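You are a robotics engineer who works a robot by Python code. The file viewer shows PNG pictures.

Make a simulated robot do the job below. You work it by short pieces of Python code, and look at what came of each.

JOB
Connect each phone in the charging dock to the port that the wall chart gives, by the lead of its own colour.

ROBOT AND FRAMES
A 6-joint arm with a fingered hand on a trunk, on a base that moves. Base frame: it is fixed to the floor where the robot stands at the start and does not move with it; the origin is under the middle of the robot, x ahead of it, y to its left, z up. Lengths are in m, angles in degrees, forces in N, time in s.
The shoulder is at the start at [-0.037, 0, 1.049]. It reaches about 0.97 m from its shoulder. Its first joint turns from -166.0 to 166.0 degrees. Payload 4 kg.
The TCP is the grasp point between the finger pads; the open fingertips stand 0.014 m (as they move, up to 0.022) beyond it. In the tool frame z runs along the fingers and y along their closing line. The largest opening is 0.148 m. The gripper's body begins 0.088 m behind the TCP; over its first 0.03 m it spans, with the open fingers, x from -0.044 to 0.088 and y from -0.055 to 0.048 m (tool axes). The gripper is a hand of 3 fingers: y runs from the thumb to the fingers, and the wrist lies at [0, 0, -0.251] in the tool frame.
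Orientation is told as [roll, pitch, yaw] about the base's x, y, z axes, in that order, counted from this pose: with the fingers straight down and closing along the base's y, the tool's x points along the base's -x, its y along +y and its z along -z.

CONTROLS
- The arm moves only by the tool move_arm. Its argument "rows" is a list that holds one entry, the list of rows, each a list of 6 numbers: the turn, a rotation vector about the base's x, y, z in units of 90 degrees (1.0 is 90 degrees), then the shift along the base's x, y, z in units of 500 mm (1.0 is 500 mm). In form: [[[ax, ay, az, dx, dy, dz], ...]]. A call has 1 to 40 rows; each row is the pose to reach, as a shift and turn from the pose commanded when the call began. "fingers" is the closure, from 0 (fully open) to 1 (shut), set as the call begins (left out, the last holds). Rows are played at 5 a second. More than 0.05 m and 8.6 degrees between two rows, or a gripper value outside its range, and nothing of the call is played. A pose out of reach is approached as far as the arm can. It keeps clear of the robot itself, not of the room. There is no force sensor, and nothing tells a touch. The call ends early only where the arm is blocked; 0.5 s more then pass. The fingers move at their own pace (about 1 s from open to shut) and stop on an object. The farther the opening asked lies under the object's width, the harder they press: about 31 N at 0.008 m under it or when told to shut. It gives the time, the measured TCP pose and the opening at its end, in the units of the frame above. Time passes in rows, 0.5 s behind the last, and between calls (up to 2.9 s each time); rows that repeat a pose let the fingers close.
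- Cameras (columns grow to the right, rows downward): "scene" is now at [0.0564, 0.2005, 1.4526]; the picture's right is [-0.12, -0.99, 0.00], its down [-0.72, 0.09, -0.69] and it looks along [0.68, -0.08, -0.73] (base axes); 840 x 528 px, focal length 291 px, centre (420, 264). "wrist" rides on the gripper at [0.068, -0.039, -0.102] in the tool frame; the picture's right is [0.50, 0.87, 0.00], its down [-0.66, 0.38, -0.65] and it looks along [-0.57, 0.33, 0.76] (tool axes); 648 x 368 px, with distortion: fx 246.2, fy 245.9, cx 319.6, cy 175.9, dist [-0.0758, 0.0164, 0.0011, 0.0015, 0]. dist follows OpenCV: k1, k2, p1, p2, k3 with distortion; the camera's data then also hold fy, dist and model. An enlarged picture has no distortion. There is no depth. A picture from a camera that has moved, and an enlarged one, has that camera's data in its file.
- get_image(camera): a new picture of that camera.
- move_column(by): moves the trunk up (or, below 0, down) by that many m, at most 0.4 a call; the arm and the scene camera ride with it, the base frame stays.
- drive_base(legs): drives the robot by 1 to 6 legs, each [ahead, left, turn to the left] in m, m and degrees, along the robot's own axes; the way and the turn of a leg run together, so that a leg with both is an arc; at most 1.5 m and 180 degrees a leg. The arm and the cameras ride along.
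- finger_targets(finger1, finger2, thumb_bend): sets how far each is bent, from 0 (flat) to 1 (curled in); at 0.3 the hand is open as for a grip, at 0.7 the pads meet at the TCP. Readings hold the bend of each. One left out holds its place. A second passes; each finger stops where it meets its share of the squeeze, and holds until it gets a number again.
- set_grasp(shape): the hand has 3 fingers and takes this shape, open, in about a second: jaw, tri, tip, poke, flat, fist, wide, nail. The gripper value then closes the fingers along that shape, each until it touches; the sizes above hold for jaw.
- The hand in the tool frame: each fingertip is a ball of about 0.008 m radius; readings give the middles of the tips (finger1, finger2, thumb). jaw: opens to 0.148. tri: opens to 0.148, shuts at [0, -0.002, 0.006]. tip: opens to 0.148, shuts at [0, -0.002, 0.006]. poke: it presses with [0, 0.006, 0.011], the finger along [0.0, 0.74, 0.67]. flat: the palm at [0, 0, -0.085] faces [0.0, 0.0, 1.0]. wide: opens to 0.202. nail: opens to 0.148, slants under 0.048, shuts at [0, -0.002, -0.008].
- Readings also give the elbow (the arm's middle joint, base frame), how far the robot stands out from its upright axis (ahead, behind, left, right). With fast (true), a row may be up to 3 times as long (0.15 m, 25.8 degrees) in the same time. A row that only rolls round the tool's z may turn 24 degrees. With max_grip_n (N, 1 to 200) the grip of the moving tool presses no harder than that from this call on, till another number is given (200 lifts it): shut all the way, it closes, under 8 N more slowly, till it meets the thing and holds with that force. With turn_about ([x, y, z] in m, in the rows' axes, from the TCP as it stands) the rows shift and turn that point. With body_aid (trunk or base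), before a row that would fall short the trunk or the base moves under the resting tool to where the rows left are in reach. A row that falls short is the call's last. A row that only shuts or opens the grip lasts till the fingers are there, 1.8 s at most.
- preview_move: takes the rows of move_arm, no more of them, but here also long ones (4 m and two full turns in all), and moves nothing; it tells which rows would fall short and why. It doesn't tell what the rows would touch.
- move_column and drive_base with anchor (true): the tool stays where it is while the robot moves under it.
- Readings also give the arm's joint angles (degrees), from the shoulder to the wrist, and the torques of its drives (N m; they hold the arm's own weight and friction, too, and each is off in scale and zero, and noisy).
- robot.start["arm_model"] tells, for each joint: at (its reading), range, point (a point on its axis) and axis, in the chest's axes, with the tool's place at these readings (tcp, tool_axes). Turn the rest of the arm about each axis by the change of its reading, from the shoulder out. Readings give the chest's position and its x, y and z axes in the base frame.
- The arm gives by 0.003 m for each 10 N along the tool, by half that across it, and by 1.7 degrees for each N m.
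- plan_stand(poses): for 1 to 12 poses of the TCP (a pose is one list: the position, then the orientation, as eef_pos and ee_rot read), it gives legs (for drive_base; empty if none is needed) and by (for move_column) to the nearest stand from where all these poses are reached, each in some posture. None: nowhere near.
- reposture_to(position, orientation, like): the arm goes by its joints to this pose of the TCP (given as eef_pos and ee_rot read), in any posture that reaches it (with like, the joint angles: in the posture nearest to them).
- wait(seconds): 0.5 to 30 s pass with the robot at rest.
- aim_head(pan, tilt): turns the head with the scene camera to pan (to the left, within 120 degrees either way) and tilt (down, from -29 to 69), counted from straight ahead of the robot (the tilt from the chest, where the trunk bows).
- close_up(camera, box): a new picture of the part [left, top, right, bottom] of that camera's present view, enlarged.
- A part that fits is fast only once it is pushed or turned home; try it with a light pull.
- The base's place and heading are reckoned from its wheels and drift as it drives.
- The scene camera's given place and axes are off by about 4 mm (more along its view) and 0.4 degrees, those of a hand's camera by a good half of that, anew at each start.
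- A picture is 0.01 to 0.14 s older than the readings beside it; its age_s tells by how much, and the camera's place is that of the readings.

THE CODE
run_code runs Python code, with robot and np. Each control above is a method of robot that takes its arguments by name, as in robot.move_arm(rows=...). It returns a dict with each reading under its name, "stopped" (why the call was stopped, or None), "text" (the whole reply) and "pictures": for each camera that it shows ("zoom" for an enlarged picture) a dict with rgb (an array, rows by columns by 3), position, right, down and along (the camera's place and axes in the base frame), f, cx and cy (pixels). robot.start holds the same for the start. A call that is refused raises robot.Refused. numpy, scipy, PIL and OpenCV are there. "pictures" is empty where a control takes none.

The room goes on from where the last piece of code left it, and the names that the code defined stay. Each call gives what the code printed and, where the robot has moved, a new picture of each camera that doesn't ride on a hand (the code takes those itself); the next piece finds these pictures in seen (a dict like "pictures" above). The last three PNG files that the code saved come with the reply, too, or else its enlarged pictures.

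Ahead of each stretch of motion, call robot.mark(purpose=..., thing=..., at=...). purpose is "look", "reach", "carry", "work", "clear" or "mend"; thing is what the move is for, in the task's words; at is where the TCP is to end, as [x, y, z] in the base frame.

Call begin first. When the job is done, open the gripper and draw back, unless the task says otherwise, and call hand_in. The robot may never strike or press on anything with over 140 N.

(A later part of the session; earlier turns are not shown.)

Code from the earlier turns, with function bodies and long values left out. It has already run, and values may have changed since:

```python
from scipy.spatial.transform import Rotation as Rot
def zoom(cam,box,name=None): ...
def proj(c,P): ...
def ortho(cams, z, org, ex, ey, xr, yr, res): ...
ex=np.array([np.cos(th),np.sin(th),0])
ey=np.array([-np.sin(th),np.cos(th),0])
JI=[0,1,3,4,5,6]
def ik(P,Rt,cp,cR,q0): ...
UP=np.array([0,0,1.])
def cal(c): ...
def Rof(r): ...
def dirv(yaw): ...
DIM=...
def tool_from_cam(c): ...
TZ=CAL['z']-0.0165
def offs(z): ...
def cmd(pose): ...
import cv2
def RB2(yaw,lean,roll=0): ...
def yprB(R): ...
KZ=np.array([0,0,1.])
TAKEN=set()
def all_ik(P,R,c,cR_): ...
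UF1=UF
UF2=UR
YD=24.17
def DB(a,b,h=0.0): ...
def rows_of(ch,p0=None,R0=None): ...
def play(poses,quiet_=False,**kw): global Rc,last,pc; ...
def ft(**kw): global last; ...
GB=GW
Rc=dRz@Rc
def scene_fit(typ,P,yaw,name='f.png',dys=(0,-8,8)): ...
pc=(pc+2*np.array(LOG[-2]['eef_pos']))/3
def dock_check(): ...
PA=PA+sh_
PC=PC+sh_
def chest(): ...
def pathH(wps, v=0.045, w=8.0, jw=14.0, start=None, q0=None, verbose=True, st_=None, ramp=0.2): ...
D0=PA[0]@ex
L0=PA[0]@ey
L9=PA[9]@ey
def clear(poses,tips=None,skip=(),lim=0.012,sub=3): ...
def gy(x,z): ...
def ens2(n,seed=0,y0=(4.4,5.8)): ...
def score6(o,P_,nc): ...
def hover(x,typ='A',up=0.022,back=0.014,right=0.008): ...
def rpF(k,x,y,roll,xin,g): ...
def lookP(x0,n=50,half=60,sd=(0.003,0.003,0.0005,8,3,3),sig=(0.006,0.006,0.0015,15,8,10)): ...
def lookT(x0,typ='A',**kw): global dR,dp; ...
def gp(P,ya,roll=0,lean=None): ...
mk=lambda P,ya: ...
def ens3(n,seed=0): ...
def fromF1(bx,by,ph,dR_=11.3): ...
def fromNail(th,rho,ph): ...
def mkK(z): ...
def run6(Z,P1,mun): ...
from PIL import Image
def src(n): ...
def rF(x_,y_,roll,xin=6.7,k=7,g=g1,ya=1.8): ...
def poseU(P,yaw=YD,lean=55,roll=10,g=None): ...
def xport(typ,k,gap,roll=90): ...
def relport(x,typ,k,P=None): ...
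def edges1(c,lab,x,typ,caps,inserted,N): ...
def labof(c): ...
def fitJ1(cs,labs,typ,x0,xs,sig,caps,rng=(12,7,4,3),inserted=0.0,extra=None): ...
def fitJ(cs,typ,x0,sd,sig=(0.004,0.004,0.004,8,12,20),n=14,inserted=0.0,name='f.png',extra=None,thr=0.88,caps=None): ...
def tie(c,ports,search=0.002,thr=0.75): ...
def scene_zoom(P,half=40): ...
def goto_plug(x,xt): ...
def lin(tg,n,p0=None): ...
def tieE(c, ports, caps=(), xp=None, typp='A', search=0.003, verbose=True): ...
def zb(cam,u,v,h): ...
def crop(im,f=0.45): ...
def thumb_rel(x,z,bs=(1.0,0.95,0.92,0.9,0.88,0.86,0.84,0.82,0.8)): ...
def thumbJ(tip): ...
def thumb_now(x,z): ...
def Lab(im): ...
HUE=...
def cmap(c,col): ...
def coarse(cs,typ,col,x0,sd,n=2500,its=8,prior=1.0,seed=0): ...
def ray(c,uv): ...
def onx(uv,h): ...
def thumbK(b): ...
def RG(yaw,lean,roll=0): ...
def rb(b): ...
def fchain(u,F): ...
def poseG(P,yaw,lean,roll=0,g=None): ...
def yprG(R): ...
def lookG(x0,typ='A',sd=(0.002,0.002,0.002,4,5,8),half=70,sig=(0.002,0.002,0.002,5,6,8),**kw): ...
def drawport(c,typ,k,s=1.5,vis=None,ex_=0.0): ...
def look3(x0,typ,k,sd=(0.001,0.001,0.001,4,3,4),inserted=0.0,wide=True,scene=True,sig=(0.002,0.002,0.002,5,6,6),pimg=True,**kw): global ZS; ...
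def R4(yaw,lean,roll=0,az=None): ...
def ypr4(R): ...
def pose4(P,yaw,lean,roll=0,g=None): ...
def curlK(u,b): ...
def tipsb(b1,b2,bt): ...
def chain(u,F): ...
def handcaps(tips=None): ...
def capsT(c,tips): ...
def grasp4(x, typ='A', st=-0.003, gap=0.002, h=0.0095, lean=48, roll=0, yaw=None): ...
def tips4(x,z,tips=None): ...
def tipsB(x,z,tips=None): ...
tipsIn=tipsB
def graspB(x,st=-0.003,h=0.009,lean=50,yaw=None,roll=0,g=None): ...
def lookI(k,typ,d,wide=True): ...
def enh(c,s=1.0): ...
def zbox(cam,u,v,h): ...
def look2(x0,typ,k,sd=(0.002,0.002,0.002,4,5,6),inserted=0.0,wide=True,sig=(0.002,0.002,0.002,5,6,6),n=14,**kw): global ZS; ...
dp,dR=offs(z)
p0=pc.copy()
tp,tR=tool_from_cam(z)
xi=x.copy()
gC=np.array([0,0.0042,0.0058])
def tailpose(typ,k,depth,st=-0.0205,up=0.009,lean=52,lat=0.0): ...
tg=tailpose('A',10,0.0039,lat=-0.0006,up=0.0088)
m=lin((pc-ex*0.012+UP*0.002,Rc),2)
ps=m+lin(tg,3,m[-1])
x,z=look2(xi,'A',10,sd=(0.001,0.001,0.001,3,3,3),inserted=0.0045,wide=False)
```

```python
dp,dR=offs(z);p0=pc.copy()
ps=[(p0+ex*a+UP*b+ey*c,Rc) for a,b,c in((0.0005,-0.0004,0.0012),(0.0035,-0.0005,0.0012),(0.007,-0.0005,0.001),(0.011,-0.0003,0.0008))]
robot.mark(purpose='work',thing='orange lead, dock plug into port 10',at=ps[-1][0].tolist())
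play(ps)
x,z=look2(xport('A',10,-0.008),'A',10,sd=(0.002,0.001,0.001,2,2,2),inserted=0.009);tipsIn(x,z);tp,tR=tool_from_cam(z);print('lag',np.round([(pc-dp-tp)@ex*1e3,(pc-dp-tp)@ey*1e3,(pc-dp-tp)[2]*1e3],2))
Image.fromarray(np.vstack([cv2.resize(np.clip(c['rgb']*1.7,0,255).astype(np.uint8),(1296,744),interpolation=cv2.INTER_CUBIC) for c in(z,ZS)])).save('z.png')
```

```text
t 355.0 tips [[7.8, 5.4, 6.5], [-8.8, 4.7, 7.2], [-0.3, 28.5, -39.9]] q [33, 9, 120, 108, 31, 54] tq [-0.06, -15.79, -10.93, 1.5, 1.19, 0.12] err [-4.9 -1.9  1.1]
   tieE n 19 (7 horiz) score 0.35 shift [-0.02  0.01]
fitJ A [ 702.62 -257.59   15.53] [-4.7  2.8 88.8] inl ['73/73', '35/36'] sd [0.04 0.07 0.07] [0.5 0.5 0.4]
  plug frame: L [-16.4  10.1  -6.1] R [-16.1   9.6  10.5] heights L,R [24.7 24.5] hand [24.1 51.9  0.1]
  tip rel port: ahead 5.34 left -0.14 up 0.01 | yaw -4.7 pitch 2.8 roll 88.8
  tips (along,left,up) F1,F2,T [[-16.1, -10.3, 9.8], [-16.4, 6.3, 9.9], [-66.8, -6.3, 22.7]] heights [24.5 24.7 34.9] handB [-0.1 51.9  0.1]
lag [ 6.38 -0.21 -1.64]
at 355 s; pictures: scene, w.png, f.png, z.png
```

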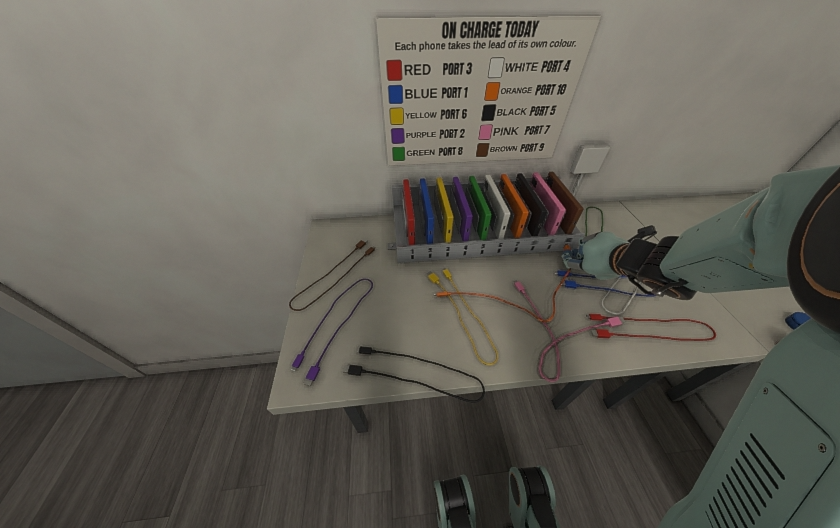

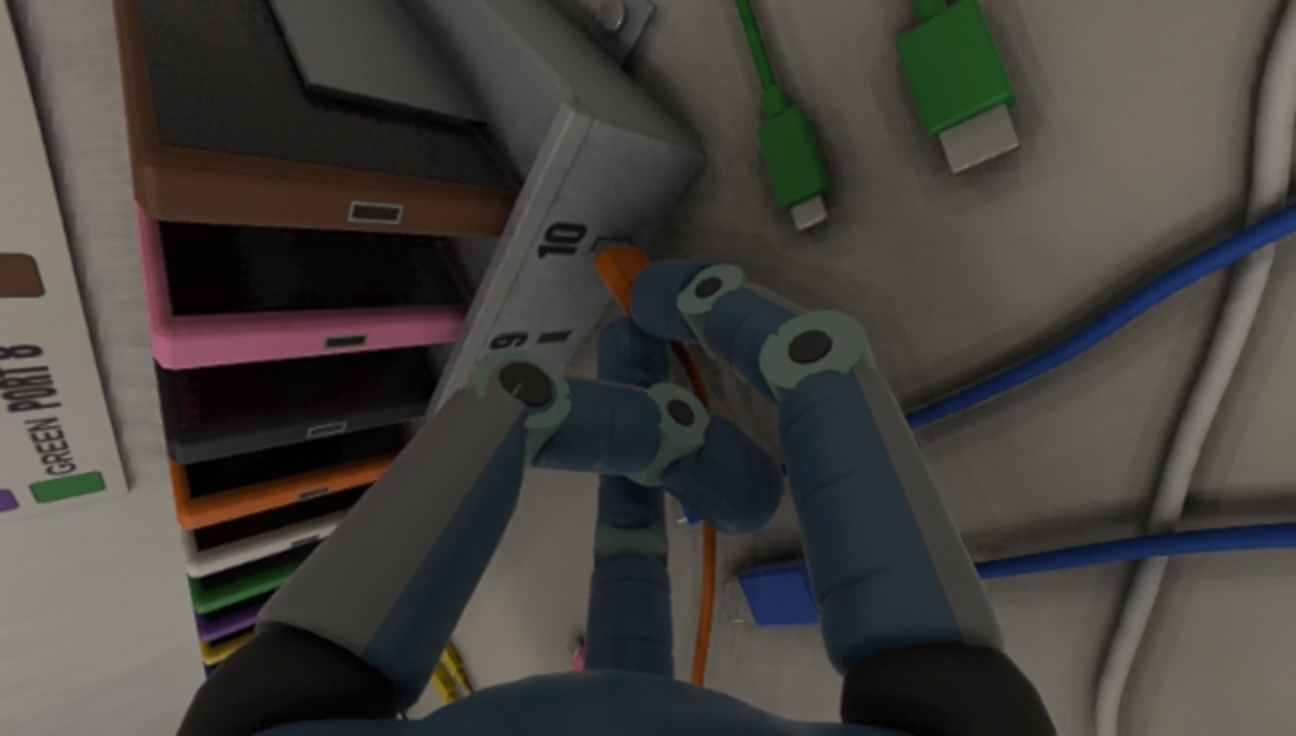

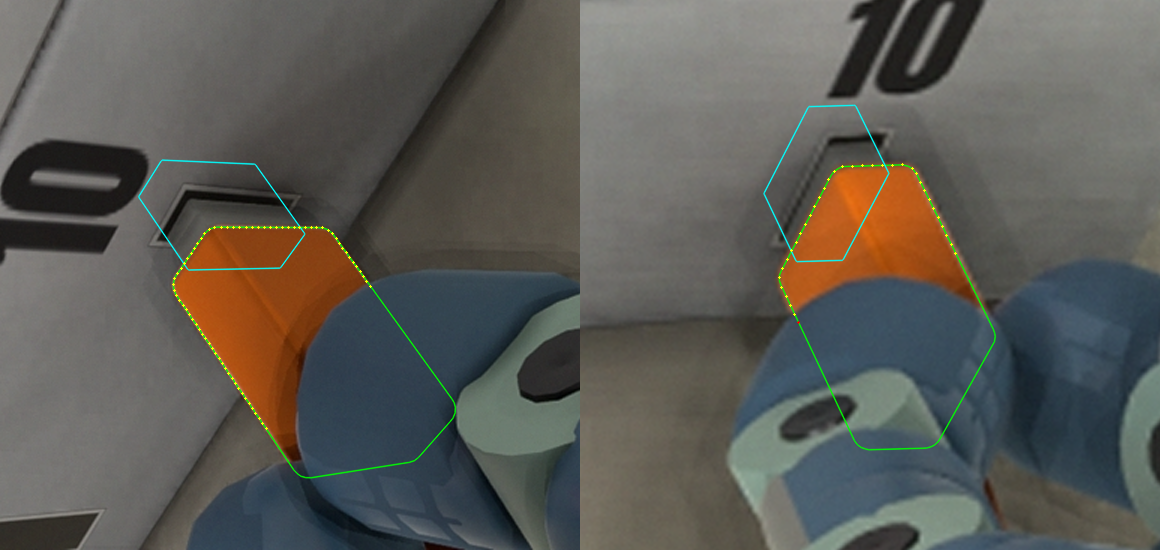

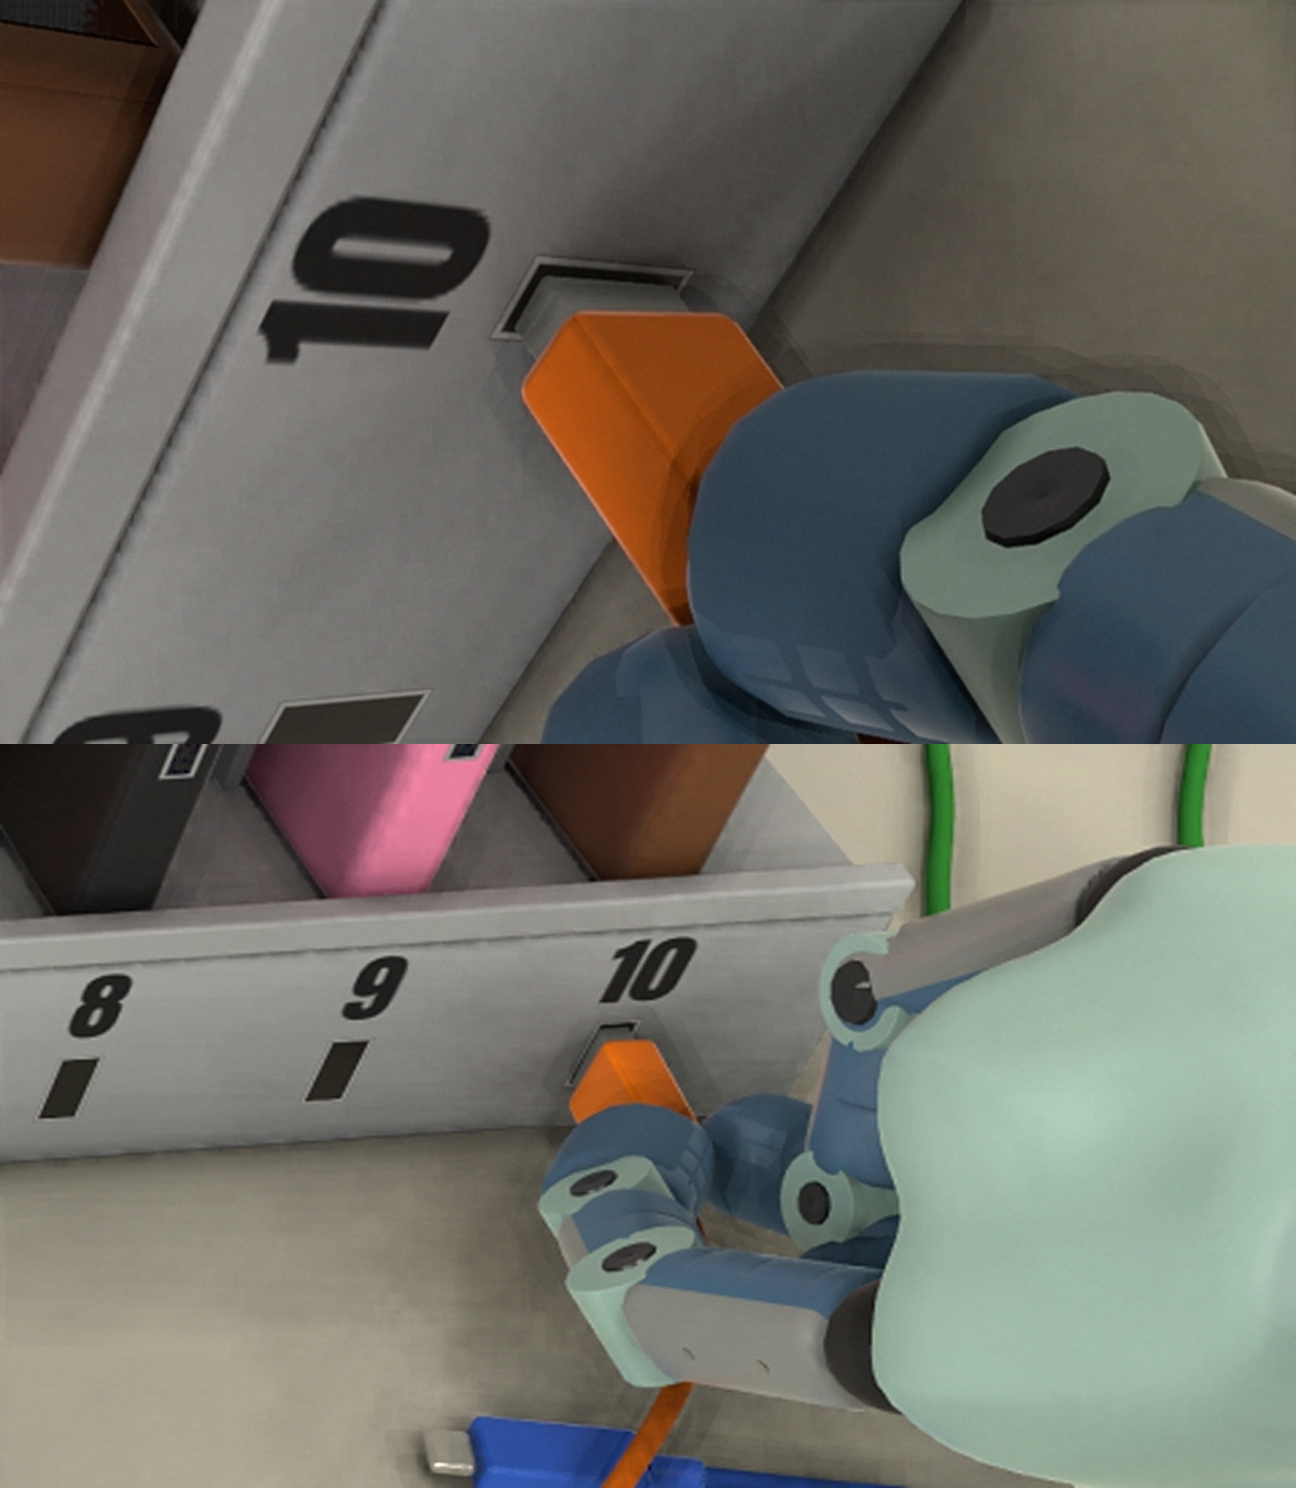

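```python
p0=pc.copy()
ps=[(p0+ex*a+UP*b+ey*c,Rc) for a,b,c in((0.0005,0.0004,-0.0014),(0.002,0.0007,-0.0024),(0.0045,0.0007,-0.0026))]
robot.mark(purpose='work',thing='orange lead, dock plug into port 10',at=ps[-1][0].tolist())
play(ps)
x,z=look2(xport('A',10,-0.008),'A',10,sd=(0.002,0.001,0.001,2,2,2),inserted=0.009);tipsIn(x,z);tp,tR=tool_from_cam(z);print('lag',np.round([(pc-dp-tp)@ex*1e3,(pc-dp-tp)@ey*1e3,(pc-dp-tp)[2]*1e3],2))
Image.fromarray(np.vstack([cv2.resize(np.clip(c['rgb']*1.7,0,255).astype(np.uint8),(1296,744),interpolation=cv2.INTER_CUBIC) for c in(z,ZS)])).save('z.png')
```

```text
t 356.0 tips [[6.1, 4.2, 6.7], [-8.8, 5.7, 7.5], [-0.8, 26.8, -40.6]] q [33, 10, 119, 107, 31, 55] tq [-0.01, -15.65, -12.25, 1.74, 1.13, 0.14] err [-4.5 -1.8  1.5]
   tieE n 22 (10 horiz) score 0.33 shift [-0.01 -0.03]
fitJ A [ 706.58 -259.11   16.39] [-0.1 -0.6 86.1] inl ['64/67', '37/38'] sd [0.05 0.08 0.07] [0.5 0.6 0.5]
  plug frame: L [-16.5   8.6  -5.9] R [-16.2   9.2   9.1] heights L,R [24.7 26.3] hand [24.1 52.   0.1]
  tip rel port: ahead 9.40 left -0.04 up -0.31 | yaw -0.1 pitch -0.6 roll 86.1
  tips (along,left,up) F1,F2,T [[-16.2, -8.4, 9.8], [-16.5, 6.5, 8.1], [-67.5, -1.6, 20.6]] heights [26.3 24.7 37.7] handB [-0.1 52.   0.1]
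lag [ 6.6  -0.14 -1.94]
at 356 s; pictures: scene, w.png, f.png, z.png
```

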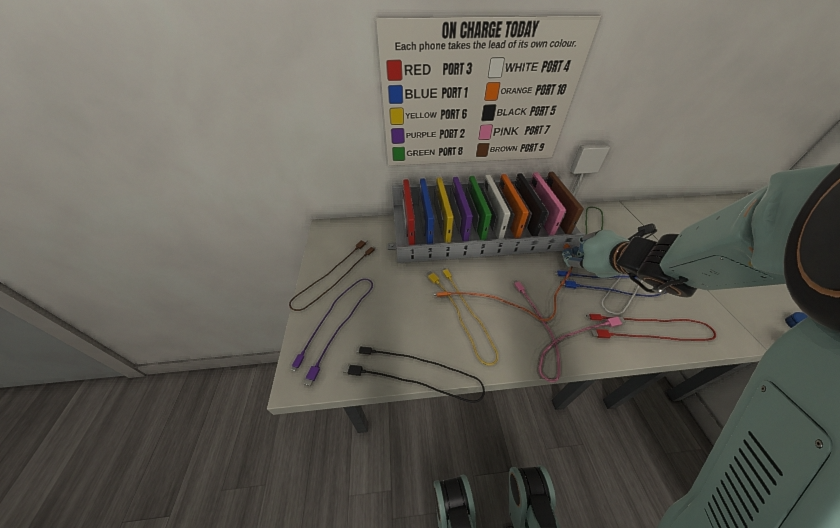

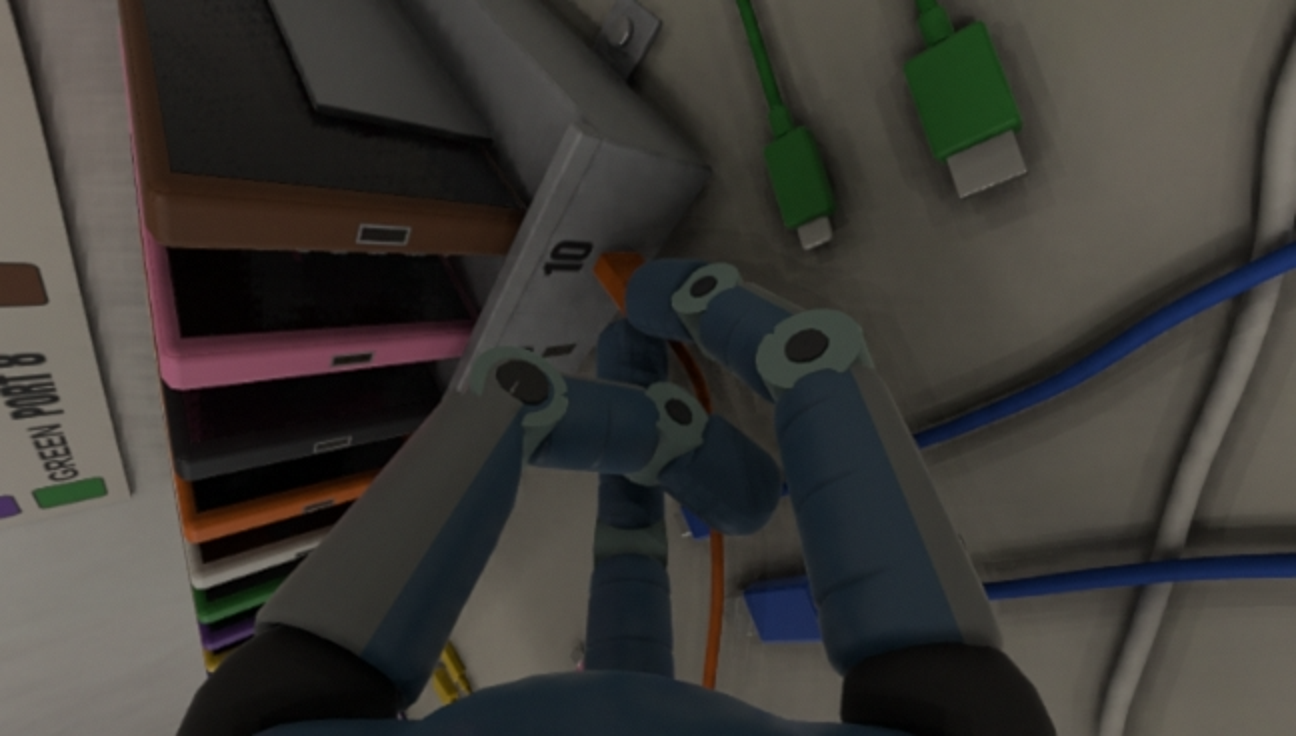

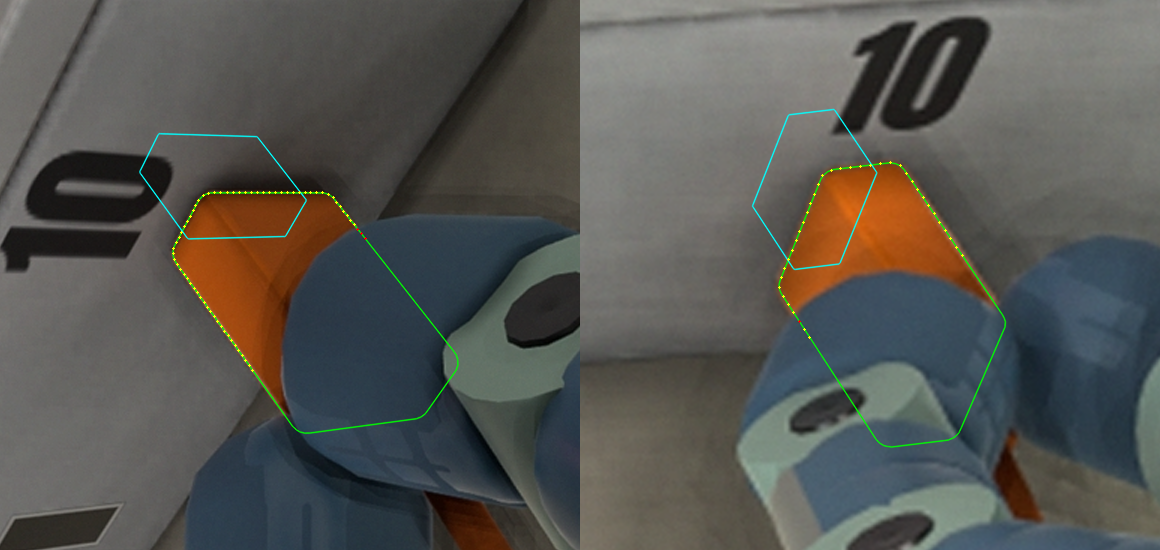

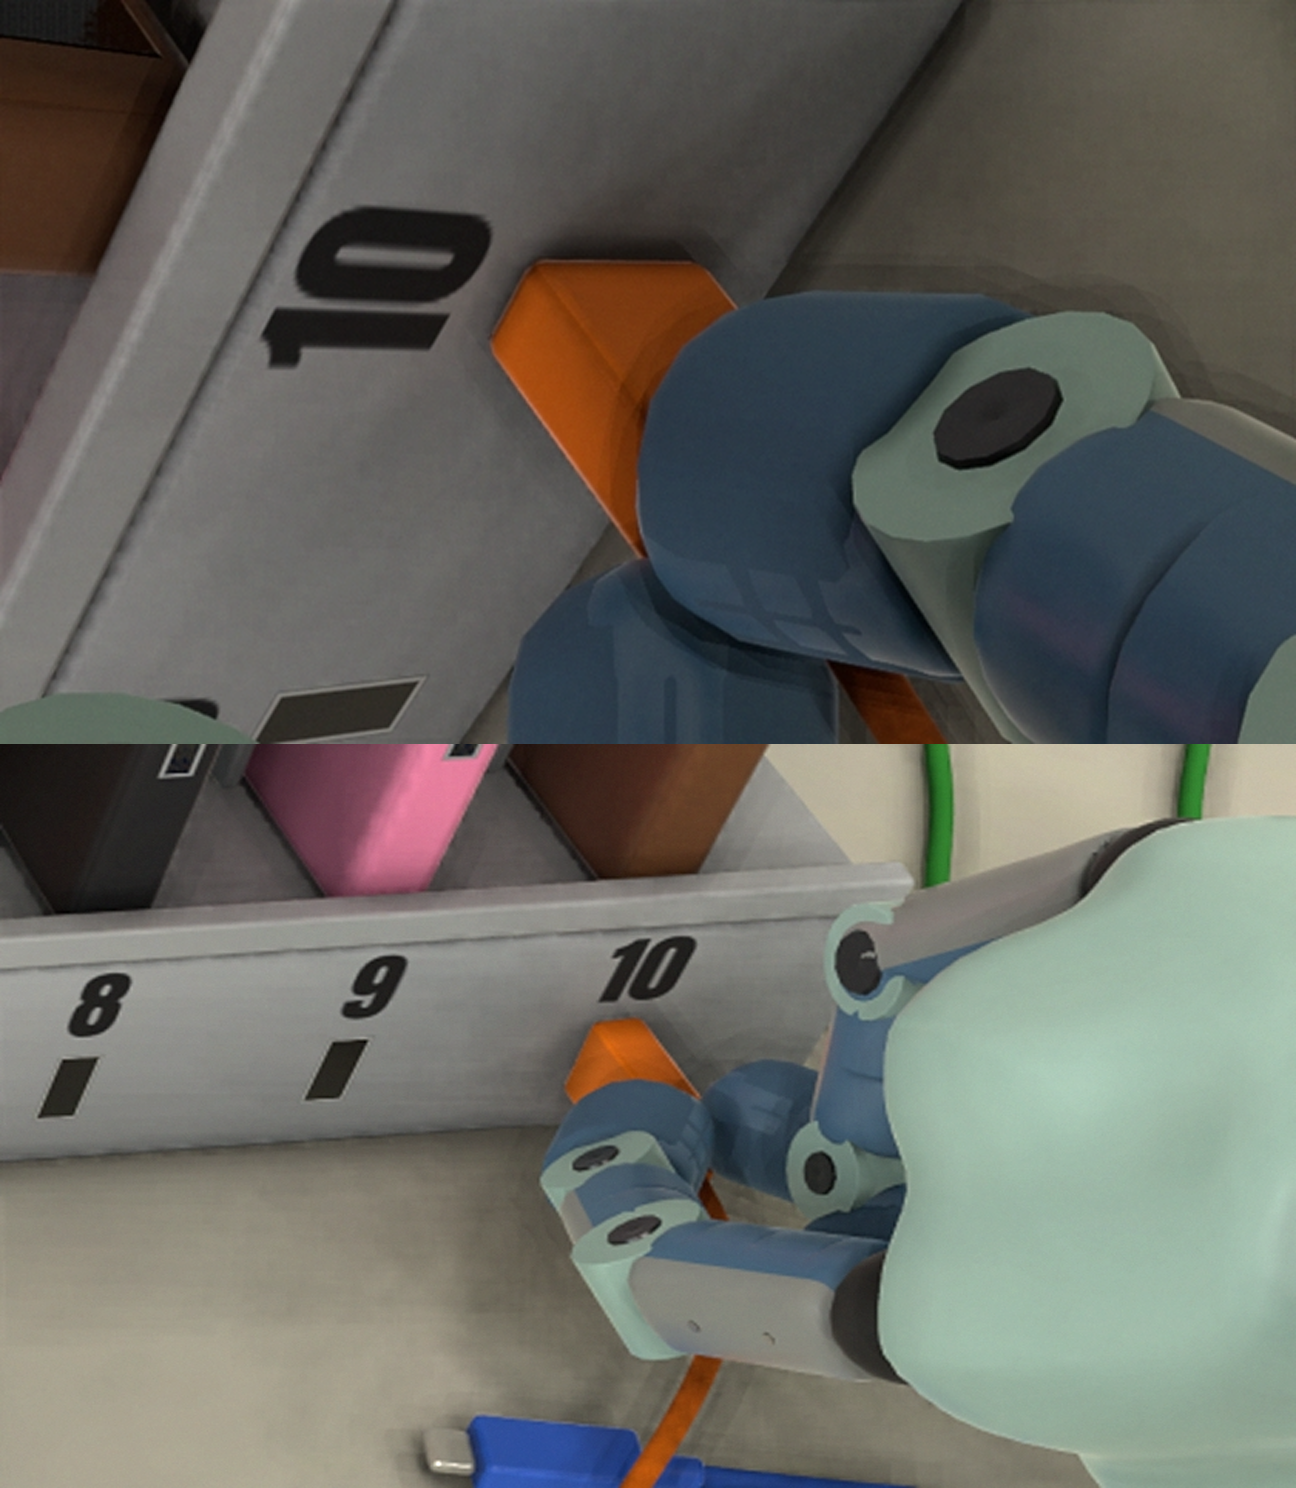

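```python
tg=(pc-ex*0.03+UP*0.045,Rc);ps=[(pc-ex*0.007+UP*0.0005,Rc),(pc-ex*0.013+UP*0.006,Rc),(pc-ex*0.021+UP*0.022,Rc),tg]
robot.mark(purpose='clear',thing='orange lead, dock plug',at=tg[0].tolist())
play(ps)
x,z=look2(xport('A',10,-0.009),'A',10,sd=(0.001,0.001,0.001,2,2,2),inserted=0.009,wide=False)
TAKEN.add(('A',10)) if isinstance(TAKEN,set) else TAKEN.append(('A',10))
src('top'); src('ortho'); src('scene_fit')
```

```text
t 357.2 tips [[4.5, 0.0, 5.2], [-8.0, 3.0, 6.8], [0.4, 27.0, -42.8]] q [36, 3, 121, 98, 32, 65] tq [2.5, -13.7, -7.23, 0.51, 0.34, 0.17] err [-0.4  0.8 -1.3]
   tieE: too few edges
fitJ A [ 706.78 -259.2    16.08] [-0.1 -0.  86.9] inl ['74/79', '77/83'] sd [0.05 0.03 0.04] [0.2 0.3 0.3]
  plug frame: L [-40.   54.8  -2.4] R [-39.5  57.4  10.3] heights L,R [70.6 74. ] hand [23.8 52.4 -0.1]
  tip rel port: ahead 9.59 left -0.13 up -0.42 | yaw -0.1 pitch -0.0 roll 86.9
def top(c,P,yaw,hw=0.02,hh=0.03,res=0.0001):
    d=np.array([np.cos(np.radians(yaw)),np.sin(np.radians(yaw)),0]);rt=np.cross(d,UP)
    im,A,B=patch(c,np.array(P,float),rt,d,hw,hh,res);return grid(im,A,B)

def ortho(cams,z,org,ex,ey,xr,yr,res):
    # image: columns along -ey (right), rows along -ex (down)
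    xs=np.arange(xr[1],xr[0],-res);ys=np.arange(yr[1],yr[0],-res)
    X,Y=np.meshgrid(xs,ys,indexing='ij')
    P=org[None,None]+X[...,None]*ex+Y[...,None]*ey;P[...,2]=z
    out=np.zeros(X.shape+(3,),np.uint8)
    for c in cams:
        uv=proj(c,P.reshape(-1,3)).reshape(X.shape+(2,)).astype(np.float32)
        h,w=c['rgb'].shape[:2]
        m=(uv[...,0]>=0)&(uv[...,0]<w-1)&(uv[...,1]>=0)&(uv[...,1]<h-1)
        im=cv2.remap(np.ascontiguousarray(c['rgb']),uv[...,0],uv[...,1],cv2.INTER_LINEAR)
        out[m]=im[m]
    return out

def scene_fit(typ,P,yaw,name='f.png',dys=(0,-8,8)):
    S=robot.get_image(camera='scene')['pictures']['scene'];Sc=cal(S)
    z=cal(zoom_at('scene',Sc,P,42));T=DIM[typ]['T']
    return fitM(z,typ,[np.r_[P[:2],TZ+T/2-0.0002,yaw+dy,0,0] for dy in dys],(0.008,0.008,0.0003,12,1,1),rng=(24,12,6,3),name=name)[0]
at 357 s; pictures: scene, w.png, f.png
```

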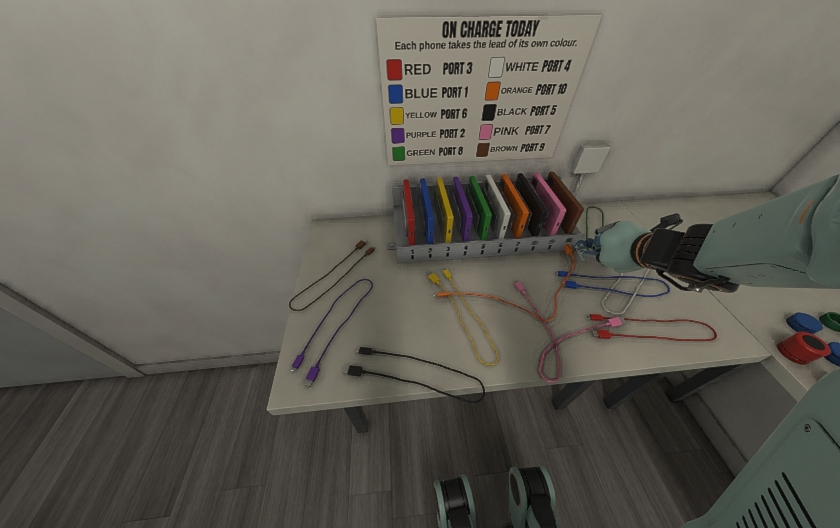

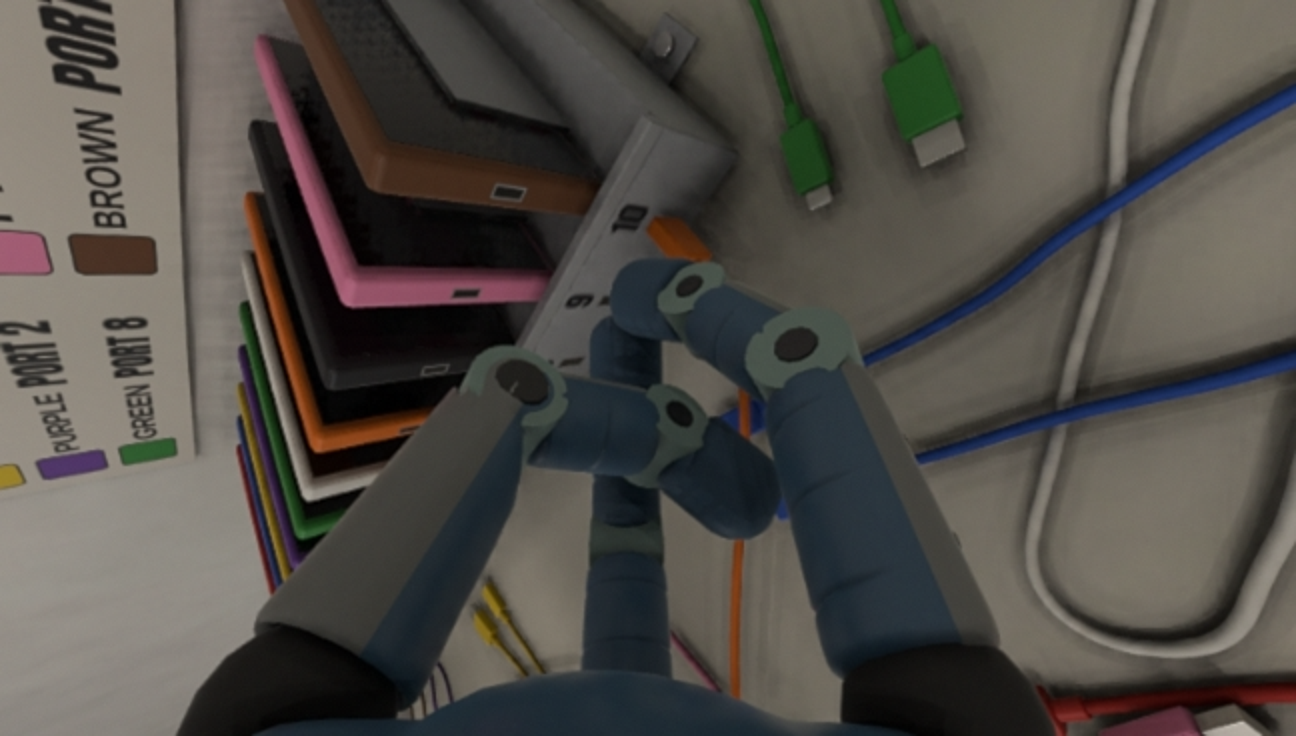

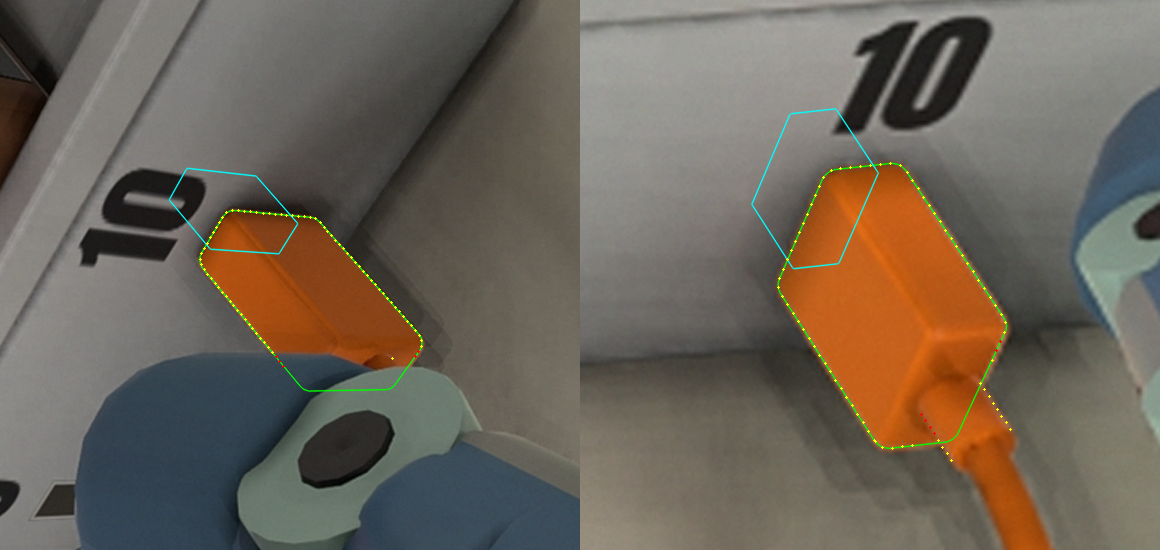

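```python
def survey(name='top.png',xr=(0.40,0.90),yr=(-0.56,0.42),res=0.0005,g=1.6,marks=()):
    S=robot.get_image(camera='scene')['pictures']['scene'];cams=[cal(S)]
    Q=np.array([DB(a,b) for a in xr for b in yr]);uv=proj(cams[0],Q);u0,u1=np.clip([uv[:,0].min(),uv[:,0].max()],0,840);v0,v1=np.clip([uv[:,1].min(),uv[:,1].max()],0,528)
    w=float(np.clip(840*res/0.0021*1.1,140,420));h=w*528/840
    for u in np.arange(u0,u1,w*0.97):
        for v in np.arange(v0,v1,h*0.97):
            u_,v_=min(u,840-w),min(v,528-h);cams.append(cal(zoom('scene',[u_,v_,u_+w,v_+h])))
    im=np.clip(ortho(cams,TZ+0.004,np.zeros(3),ex,ey,xr,yr,res).astype(float)*g,0,255).astype(np.uint8)
    st=0.05 if res>0.0003 else 0.02
    for a in np.arange(np.ceil(xr[0]/st)*st,xr[1],st):
        r=int((xr[1]-a)/res);cv2.line(im,(0,r),(12,r),(255,0,0),1);cv2.putText(im,'%d'%round(a*1e3),(14,r+4),0,0.45,(200,0,0),1)
        for b in np.arange(np.ceil(yr[0]/st)*st,yr[1],st): cv2.drawMarker(im,(int((yr[1]-b)/res),r),(0,0,200),cv2.MARKER_CROSS,5,1)
    for b in np.arange(np.ceil(yr[0]/st)*st,yr[1],st):
        c=int((yr[1]-b)/res);cv2.putText(im,'%d'%round(b*1e3),(c-14,im.shape[0]-6),0,0.45,(200,0,0),1)
    for P,rad in marks: cv2.circle(im,(int((yr[1]-P@ey)/res),int((xr[1]-P@ex)/res)),int(rad/res),(255,0,255),1)
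    Image.fromarray(im).save(name);return im
_=survey()
```

```text
at 357 s; pictures: top.png
```

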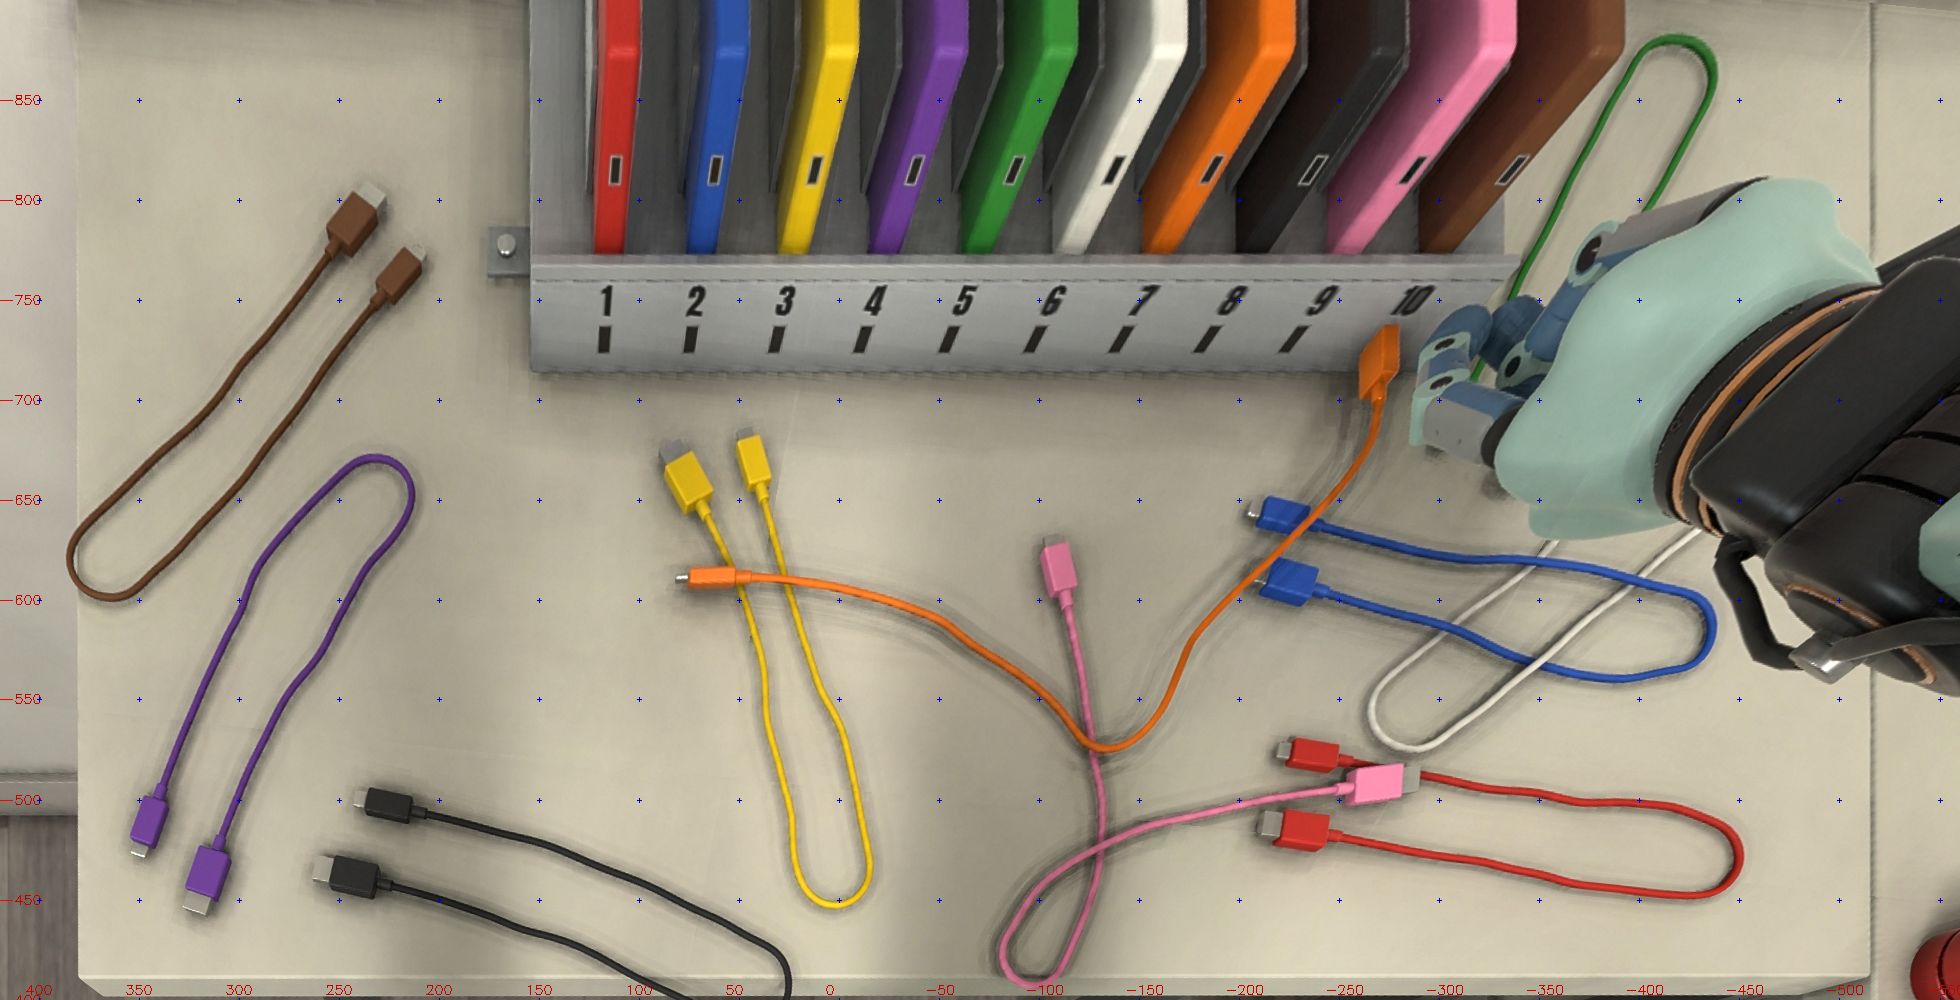

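```python
def recal(apply=True):
    global PA,PC,ex,ey,YD,D0,L0,L9
    o=dock_check();a=np.polyfit(o[:,0],o[:,1],1);res=o[:,1]-np.polyval(a,o[:,0]);k=(abs(res)<0.0012)&(abs(o[:,2]-np.median(o[:,2]))<0.0012);o=o[k];a=np.polyfit(o[:,0],o[:,1],1)
    if not apply: return
    c=DB(D0,o[:,0].mean());t=ex*o[:,1].mean()+ey*o[:,2].mean();th=-a[0];Rz=Rot.from_rotvec(UP*th).as_matrix()
    PA=(PA-c)@Rz.T+c+t;PC=(PC-c)@Rz.T+c+t;ex=Rz@ex;ey=Rz@ey;YD+=np.degrees(th);D0=PA[0]@ex;L0=PA[0]@ey;L9=PA[9]@ey;print('recal n',len(o),'YD',round(YD,3),'D0',round(D0,4),'L0',round(L0,4))
def sync(r):
    global pc,Rc,last
    last=r;pc,Rc=np.array(r['eef_pos']),Rof(r);print('t',r['t'],r['stopped'],'base',r['robot x, y, heading'],'q',np.round(np.array(r['joint angles'])[JI]).astype(int).tolist())
print('before');recal(False)
robot.mark(purpose='reach',thing='yellow lead, dock plug',at=(pc+ey*0.18).tolist())
sync(robot.drive_base(legs=[[0,0.18,0]]))
recal();recal(False)
print(HUE)
x=scene_fit('A',DB(0.659,0.076),YD+25);print(np.round([x[:3]@ex*1e3,x[:3]@ey*1e3,x[3]-YD],1))
```

```text
before
n 19 d ex mm 0.06 d ey mm 0.07 yaw deg 0.008 sd [0.104  0.1608]
t 360.0 None base [0.0801, 0.1794, 24.8] q [36, 3, 121, 98, 32, 65]
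n 16 d ex mm 0.7 d ey mm 0.82 yaw deg 0.162 sd [0.3309 0.1995]
recal n 16 YD 24.332 D0 0.7181 L0 0.1174
n 16 d ex mm -0.02 d ey mm 0.0 yaw deg 0.004 sd [0.0958 0.2052]
{'red': (35, 14, 0.5), 'blue': (288, 16, 0.42), 'yellow': (88, 12, 0.45), 'purple': (314, 16, 0.42), 'green': (139, 14, 0.42), 'orange': (53, 12, 0.5), 'pink': (2, 22, 0.25), 'brown': (54, 18, 0.27)}
fit A [0.5697 0.3396 0.8029] [53.2 -0.3 -0.6] inl 134/155 sc 103 sd [0.3  0.06 0.3 ] [0.4 0.5 0.6] | others [(103, -1), (103, -1)]
[659.   74.7  28.9]
at 360 s; pictures: scene, f.png
```

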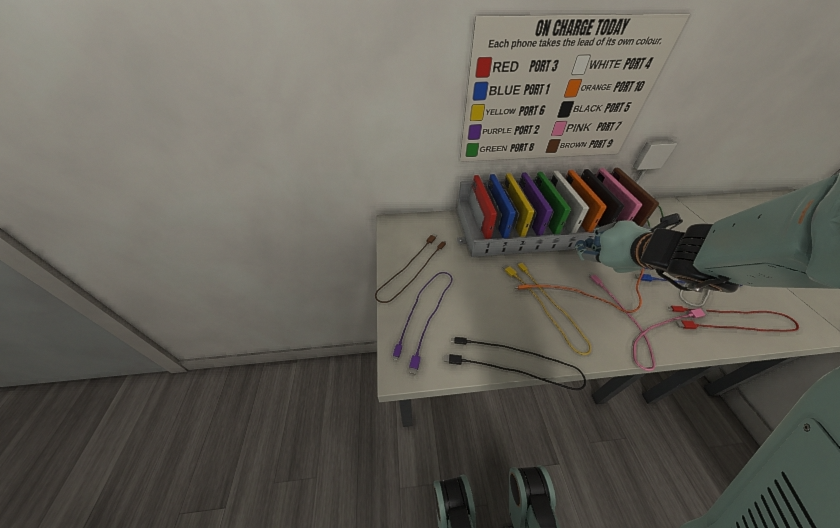

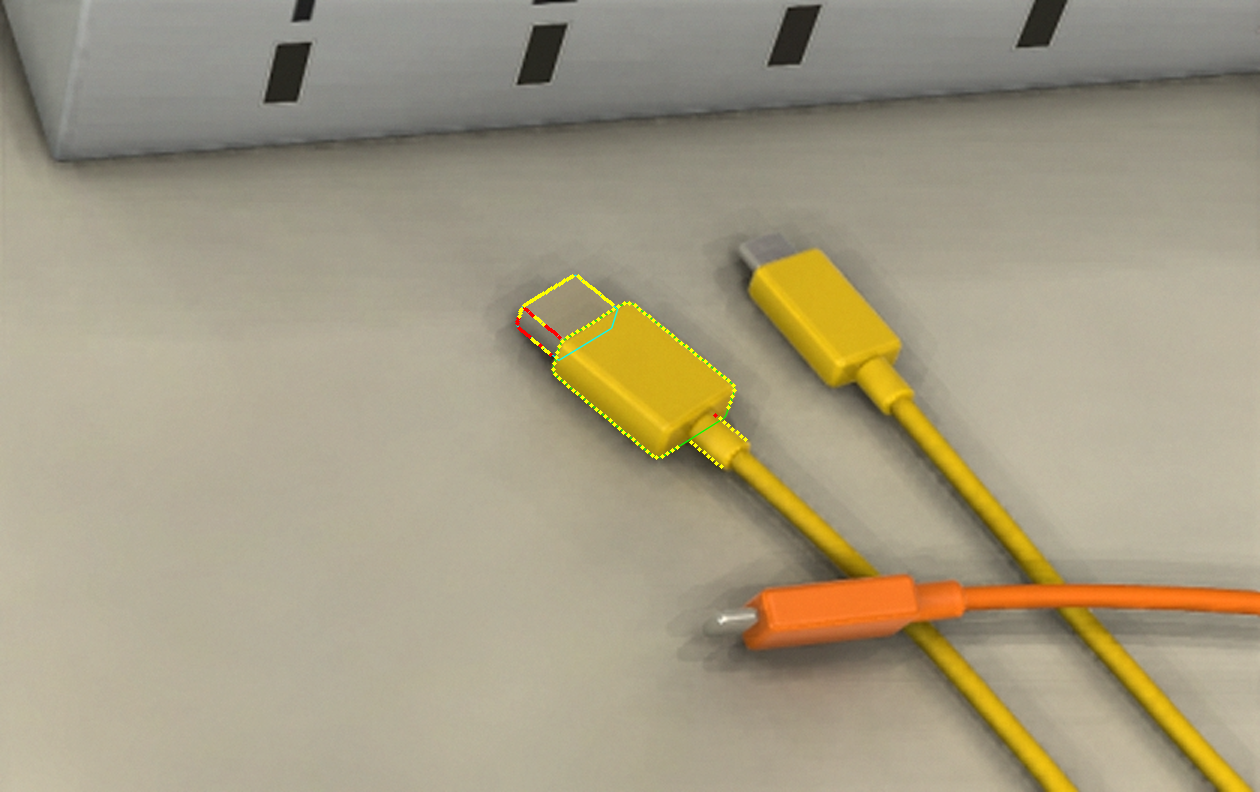

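```python
def Rline(u,yaw,lean,roll=0):
    e2=np.array(u,float)/np.linalg.norm(u);e3=KZ-(KZ@e2)*e2;e3/=np.linalg.norm(e3);e1=np.cross(e2,e3)
    return RG(yaw,lean,roll)@np.array([e1,e2,e3])
def tipF(i,r): return (UF1,UF2)[i]*r+KZ*0.0058
def edge_pose(x,typ='A',r1=0.010,gap=0.001,h=0.0082,st=-0.001,lean=40,dyaw=0,roll=0):
    Wd=DIM[typ]['W'];d=Wd+0.0156;r2=(-r1+np.sqrt(4*d*d-3*r1*r1))/2;F1,F2=tipF(0,r1),tipF(1,r2)
    R=Rline(F1-F2,x[3]+dyaw,lean,roll);a=dirv(x[3]);P=x[:3]+a*st-np.cross(UP,a)*(d/2+gap);P[2]=TZ+h
    return P-R@F1,R
def qnow(): return np.array(last['joint angles'])[JI]
def best_q(pose,q0=None):
    q0=qnow() if q0 is None else q0;o=[q for q in all_ik(pose[0],pose[1],*chest()) if abs(q[3])<160 and abs(q[5])<168]
    if not o: raise ValueError('no ik')
    return min(o,key=lambda q:abs(q-q0)[3:].sum())
def go(wps,v=0.045,w=8.0,lim=0.003,skip=(),tips=None,**kw):
    q=qnow();L=[]
    for x_ in wps:
        if len(x_)==2: q=best_q(x_,q);L.append((x_[0],x_[1],q))
        else:
            L.append(x_)
            if np.ndim(x_[0]): q=np.array(x_[2])
    ps=pathH(L,v=v,w=w,q0=ik(pc,Rc,*chest(),np.array(last['joint angles']))[0][JI]);res=clear(ps,tips,skip=skip)
    bad={k:v_ for k,v_ in res.items() if v_[0]<lim and not(k=='table' and v_[0]>-0.004)}
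    if bad: raise RuntimeError('clearance '+str(bad))
    if len(ps)<=40:
        t_=robot.preview_move(rows=[rows_of(ps)])['text']
        if 'every row' not in t_: raise RuntimeError('preview: '+t_[:400])
    return play(ps,**kw)
CUR='yellow';xo=x.copy();dp=np.array([-0.0003,-0.0005,0.0012]);dR=np.eye(3)
g=edge_pose(xo);hv=cmd((g[0]+UP*0.02-dirv(xo[3])*0.006,g[1]));print(best_q(hv),yprB(hv[1])-[YD,0,0])
robot.mark(purpose='reach',thing='yellow lead, dock plug',at=hv[0].tolist())
ft(finger1=0.688,finger2=0.565)
go([hv[0]+hv[1]@GB+UP*0.02-ey*0.02,hv],max_grip_n=10)
x,z=lookG(xo,sd=(0.001,0.001,0.0002,3,0.5,0.5),sig=(0.002,0.002,0.0003,5,1,1));dp,dR=offs(z);print(dp)
```

```text
[ 23.1002   3.6206 117.7591  67.6055  37.8331  91.3615] [18.0379 39.149   8.9596]
t 361.3 bend [0.68, 0.62, 1.0] tips [[10.5, 5.5, 6.2], [-19.0, 10.9, 6.0], [-0.4, 27.0, -41.7]] 
rows 5 way [[36, 3, 121, 97, 33, 65], [23, 4, 118, 68, 38, 91]] J2min 0 J3max 122
clearance all > 12 mm
t 362.8 tips [[10.5, 5.5, 6.2], [-28.2, 17.1, 5.7], [0.4, 28.1, -39.3]] q [23, 4, 118, 68, 37, 91] tq [1.34, -14.66, -6.58, 0.73, 0.09, 0.07] err [-0.2  0.7 -1.2]
fitJ A [659.85  73.46   3.58] [29.4 -0.6 -0.1] inl ['56/56'] sd [0.11 0.24 0.27] [0.5 0.6 0.7]
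  plug frame: L [-9.2 23.8 21.8] R [ -7.9 -16.6  22.8] heights L,R [25.5 26.4] hand [42.2 39.2  8.8]
  tips (along,left,up) F1,F2,T [[-7.9, -16.6, 22.8], [-9.2, 23.8, 21.8], [-52.1, -0.7, 44.5]] heights [26.4 25.5 48.7] handB [17.9 39.2  8.8]
[-0.0002 -0.0007  0.0021]
at 363 s; pictures: scene, w.png, f.png
```

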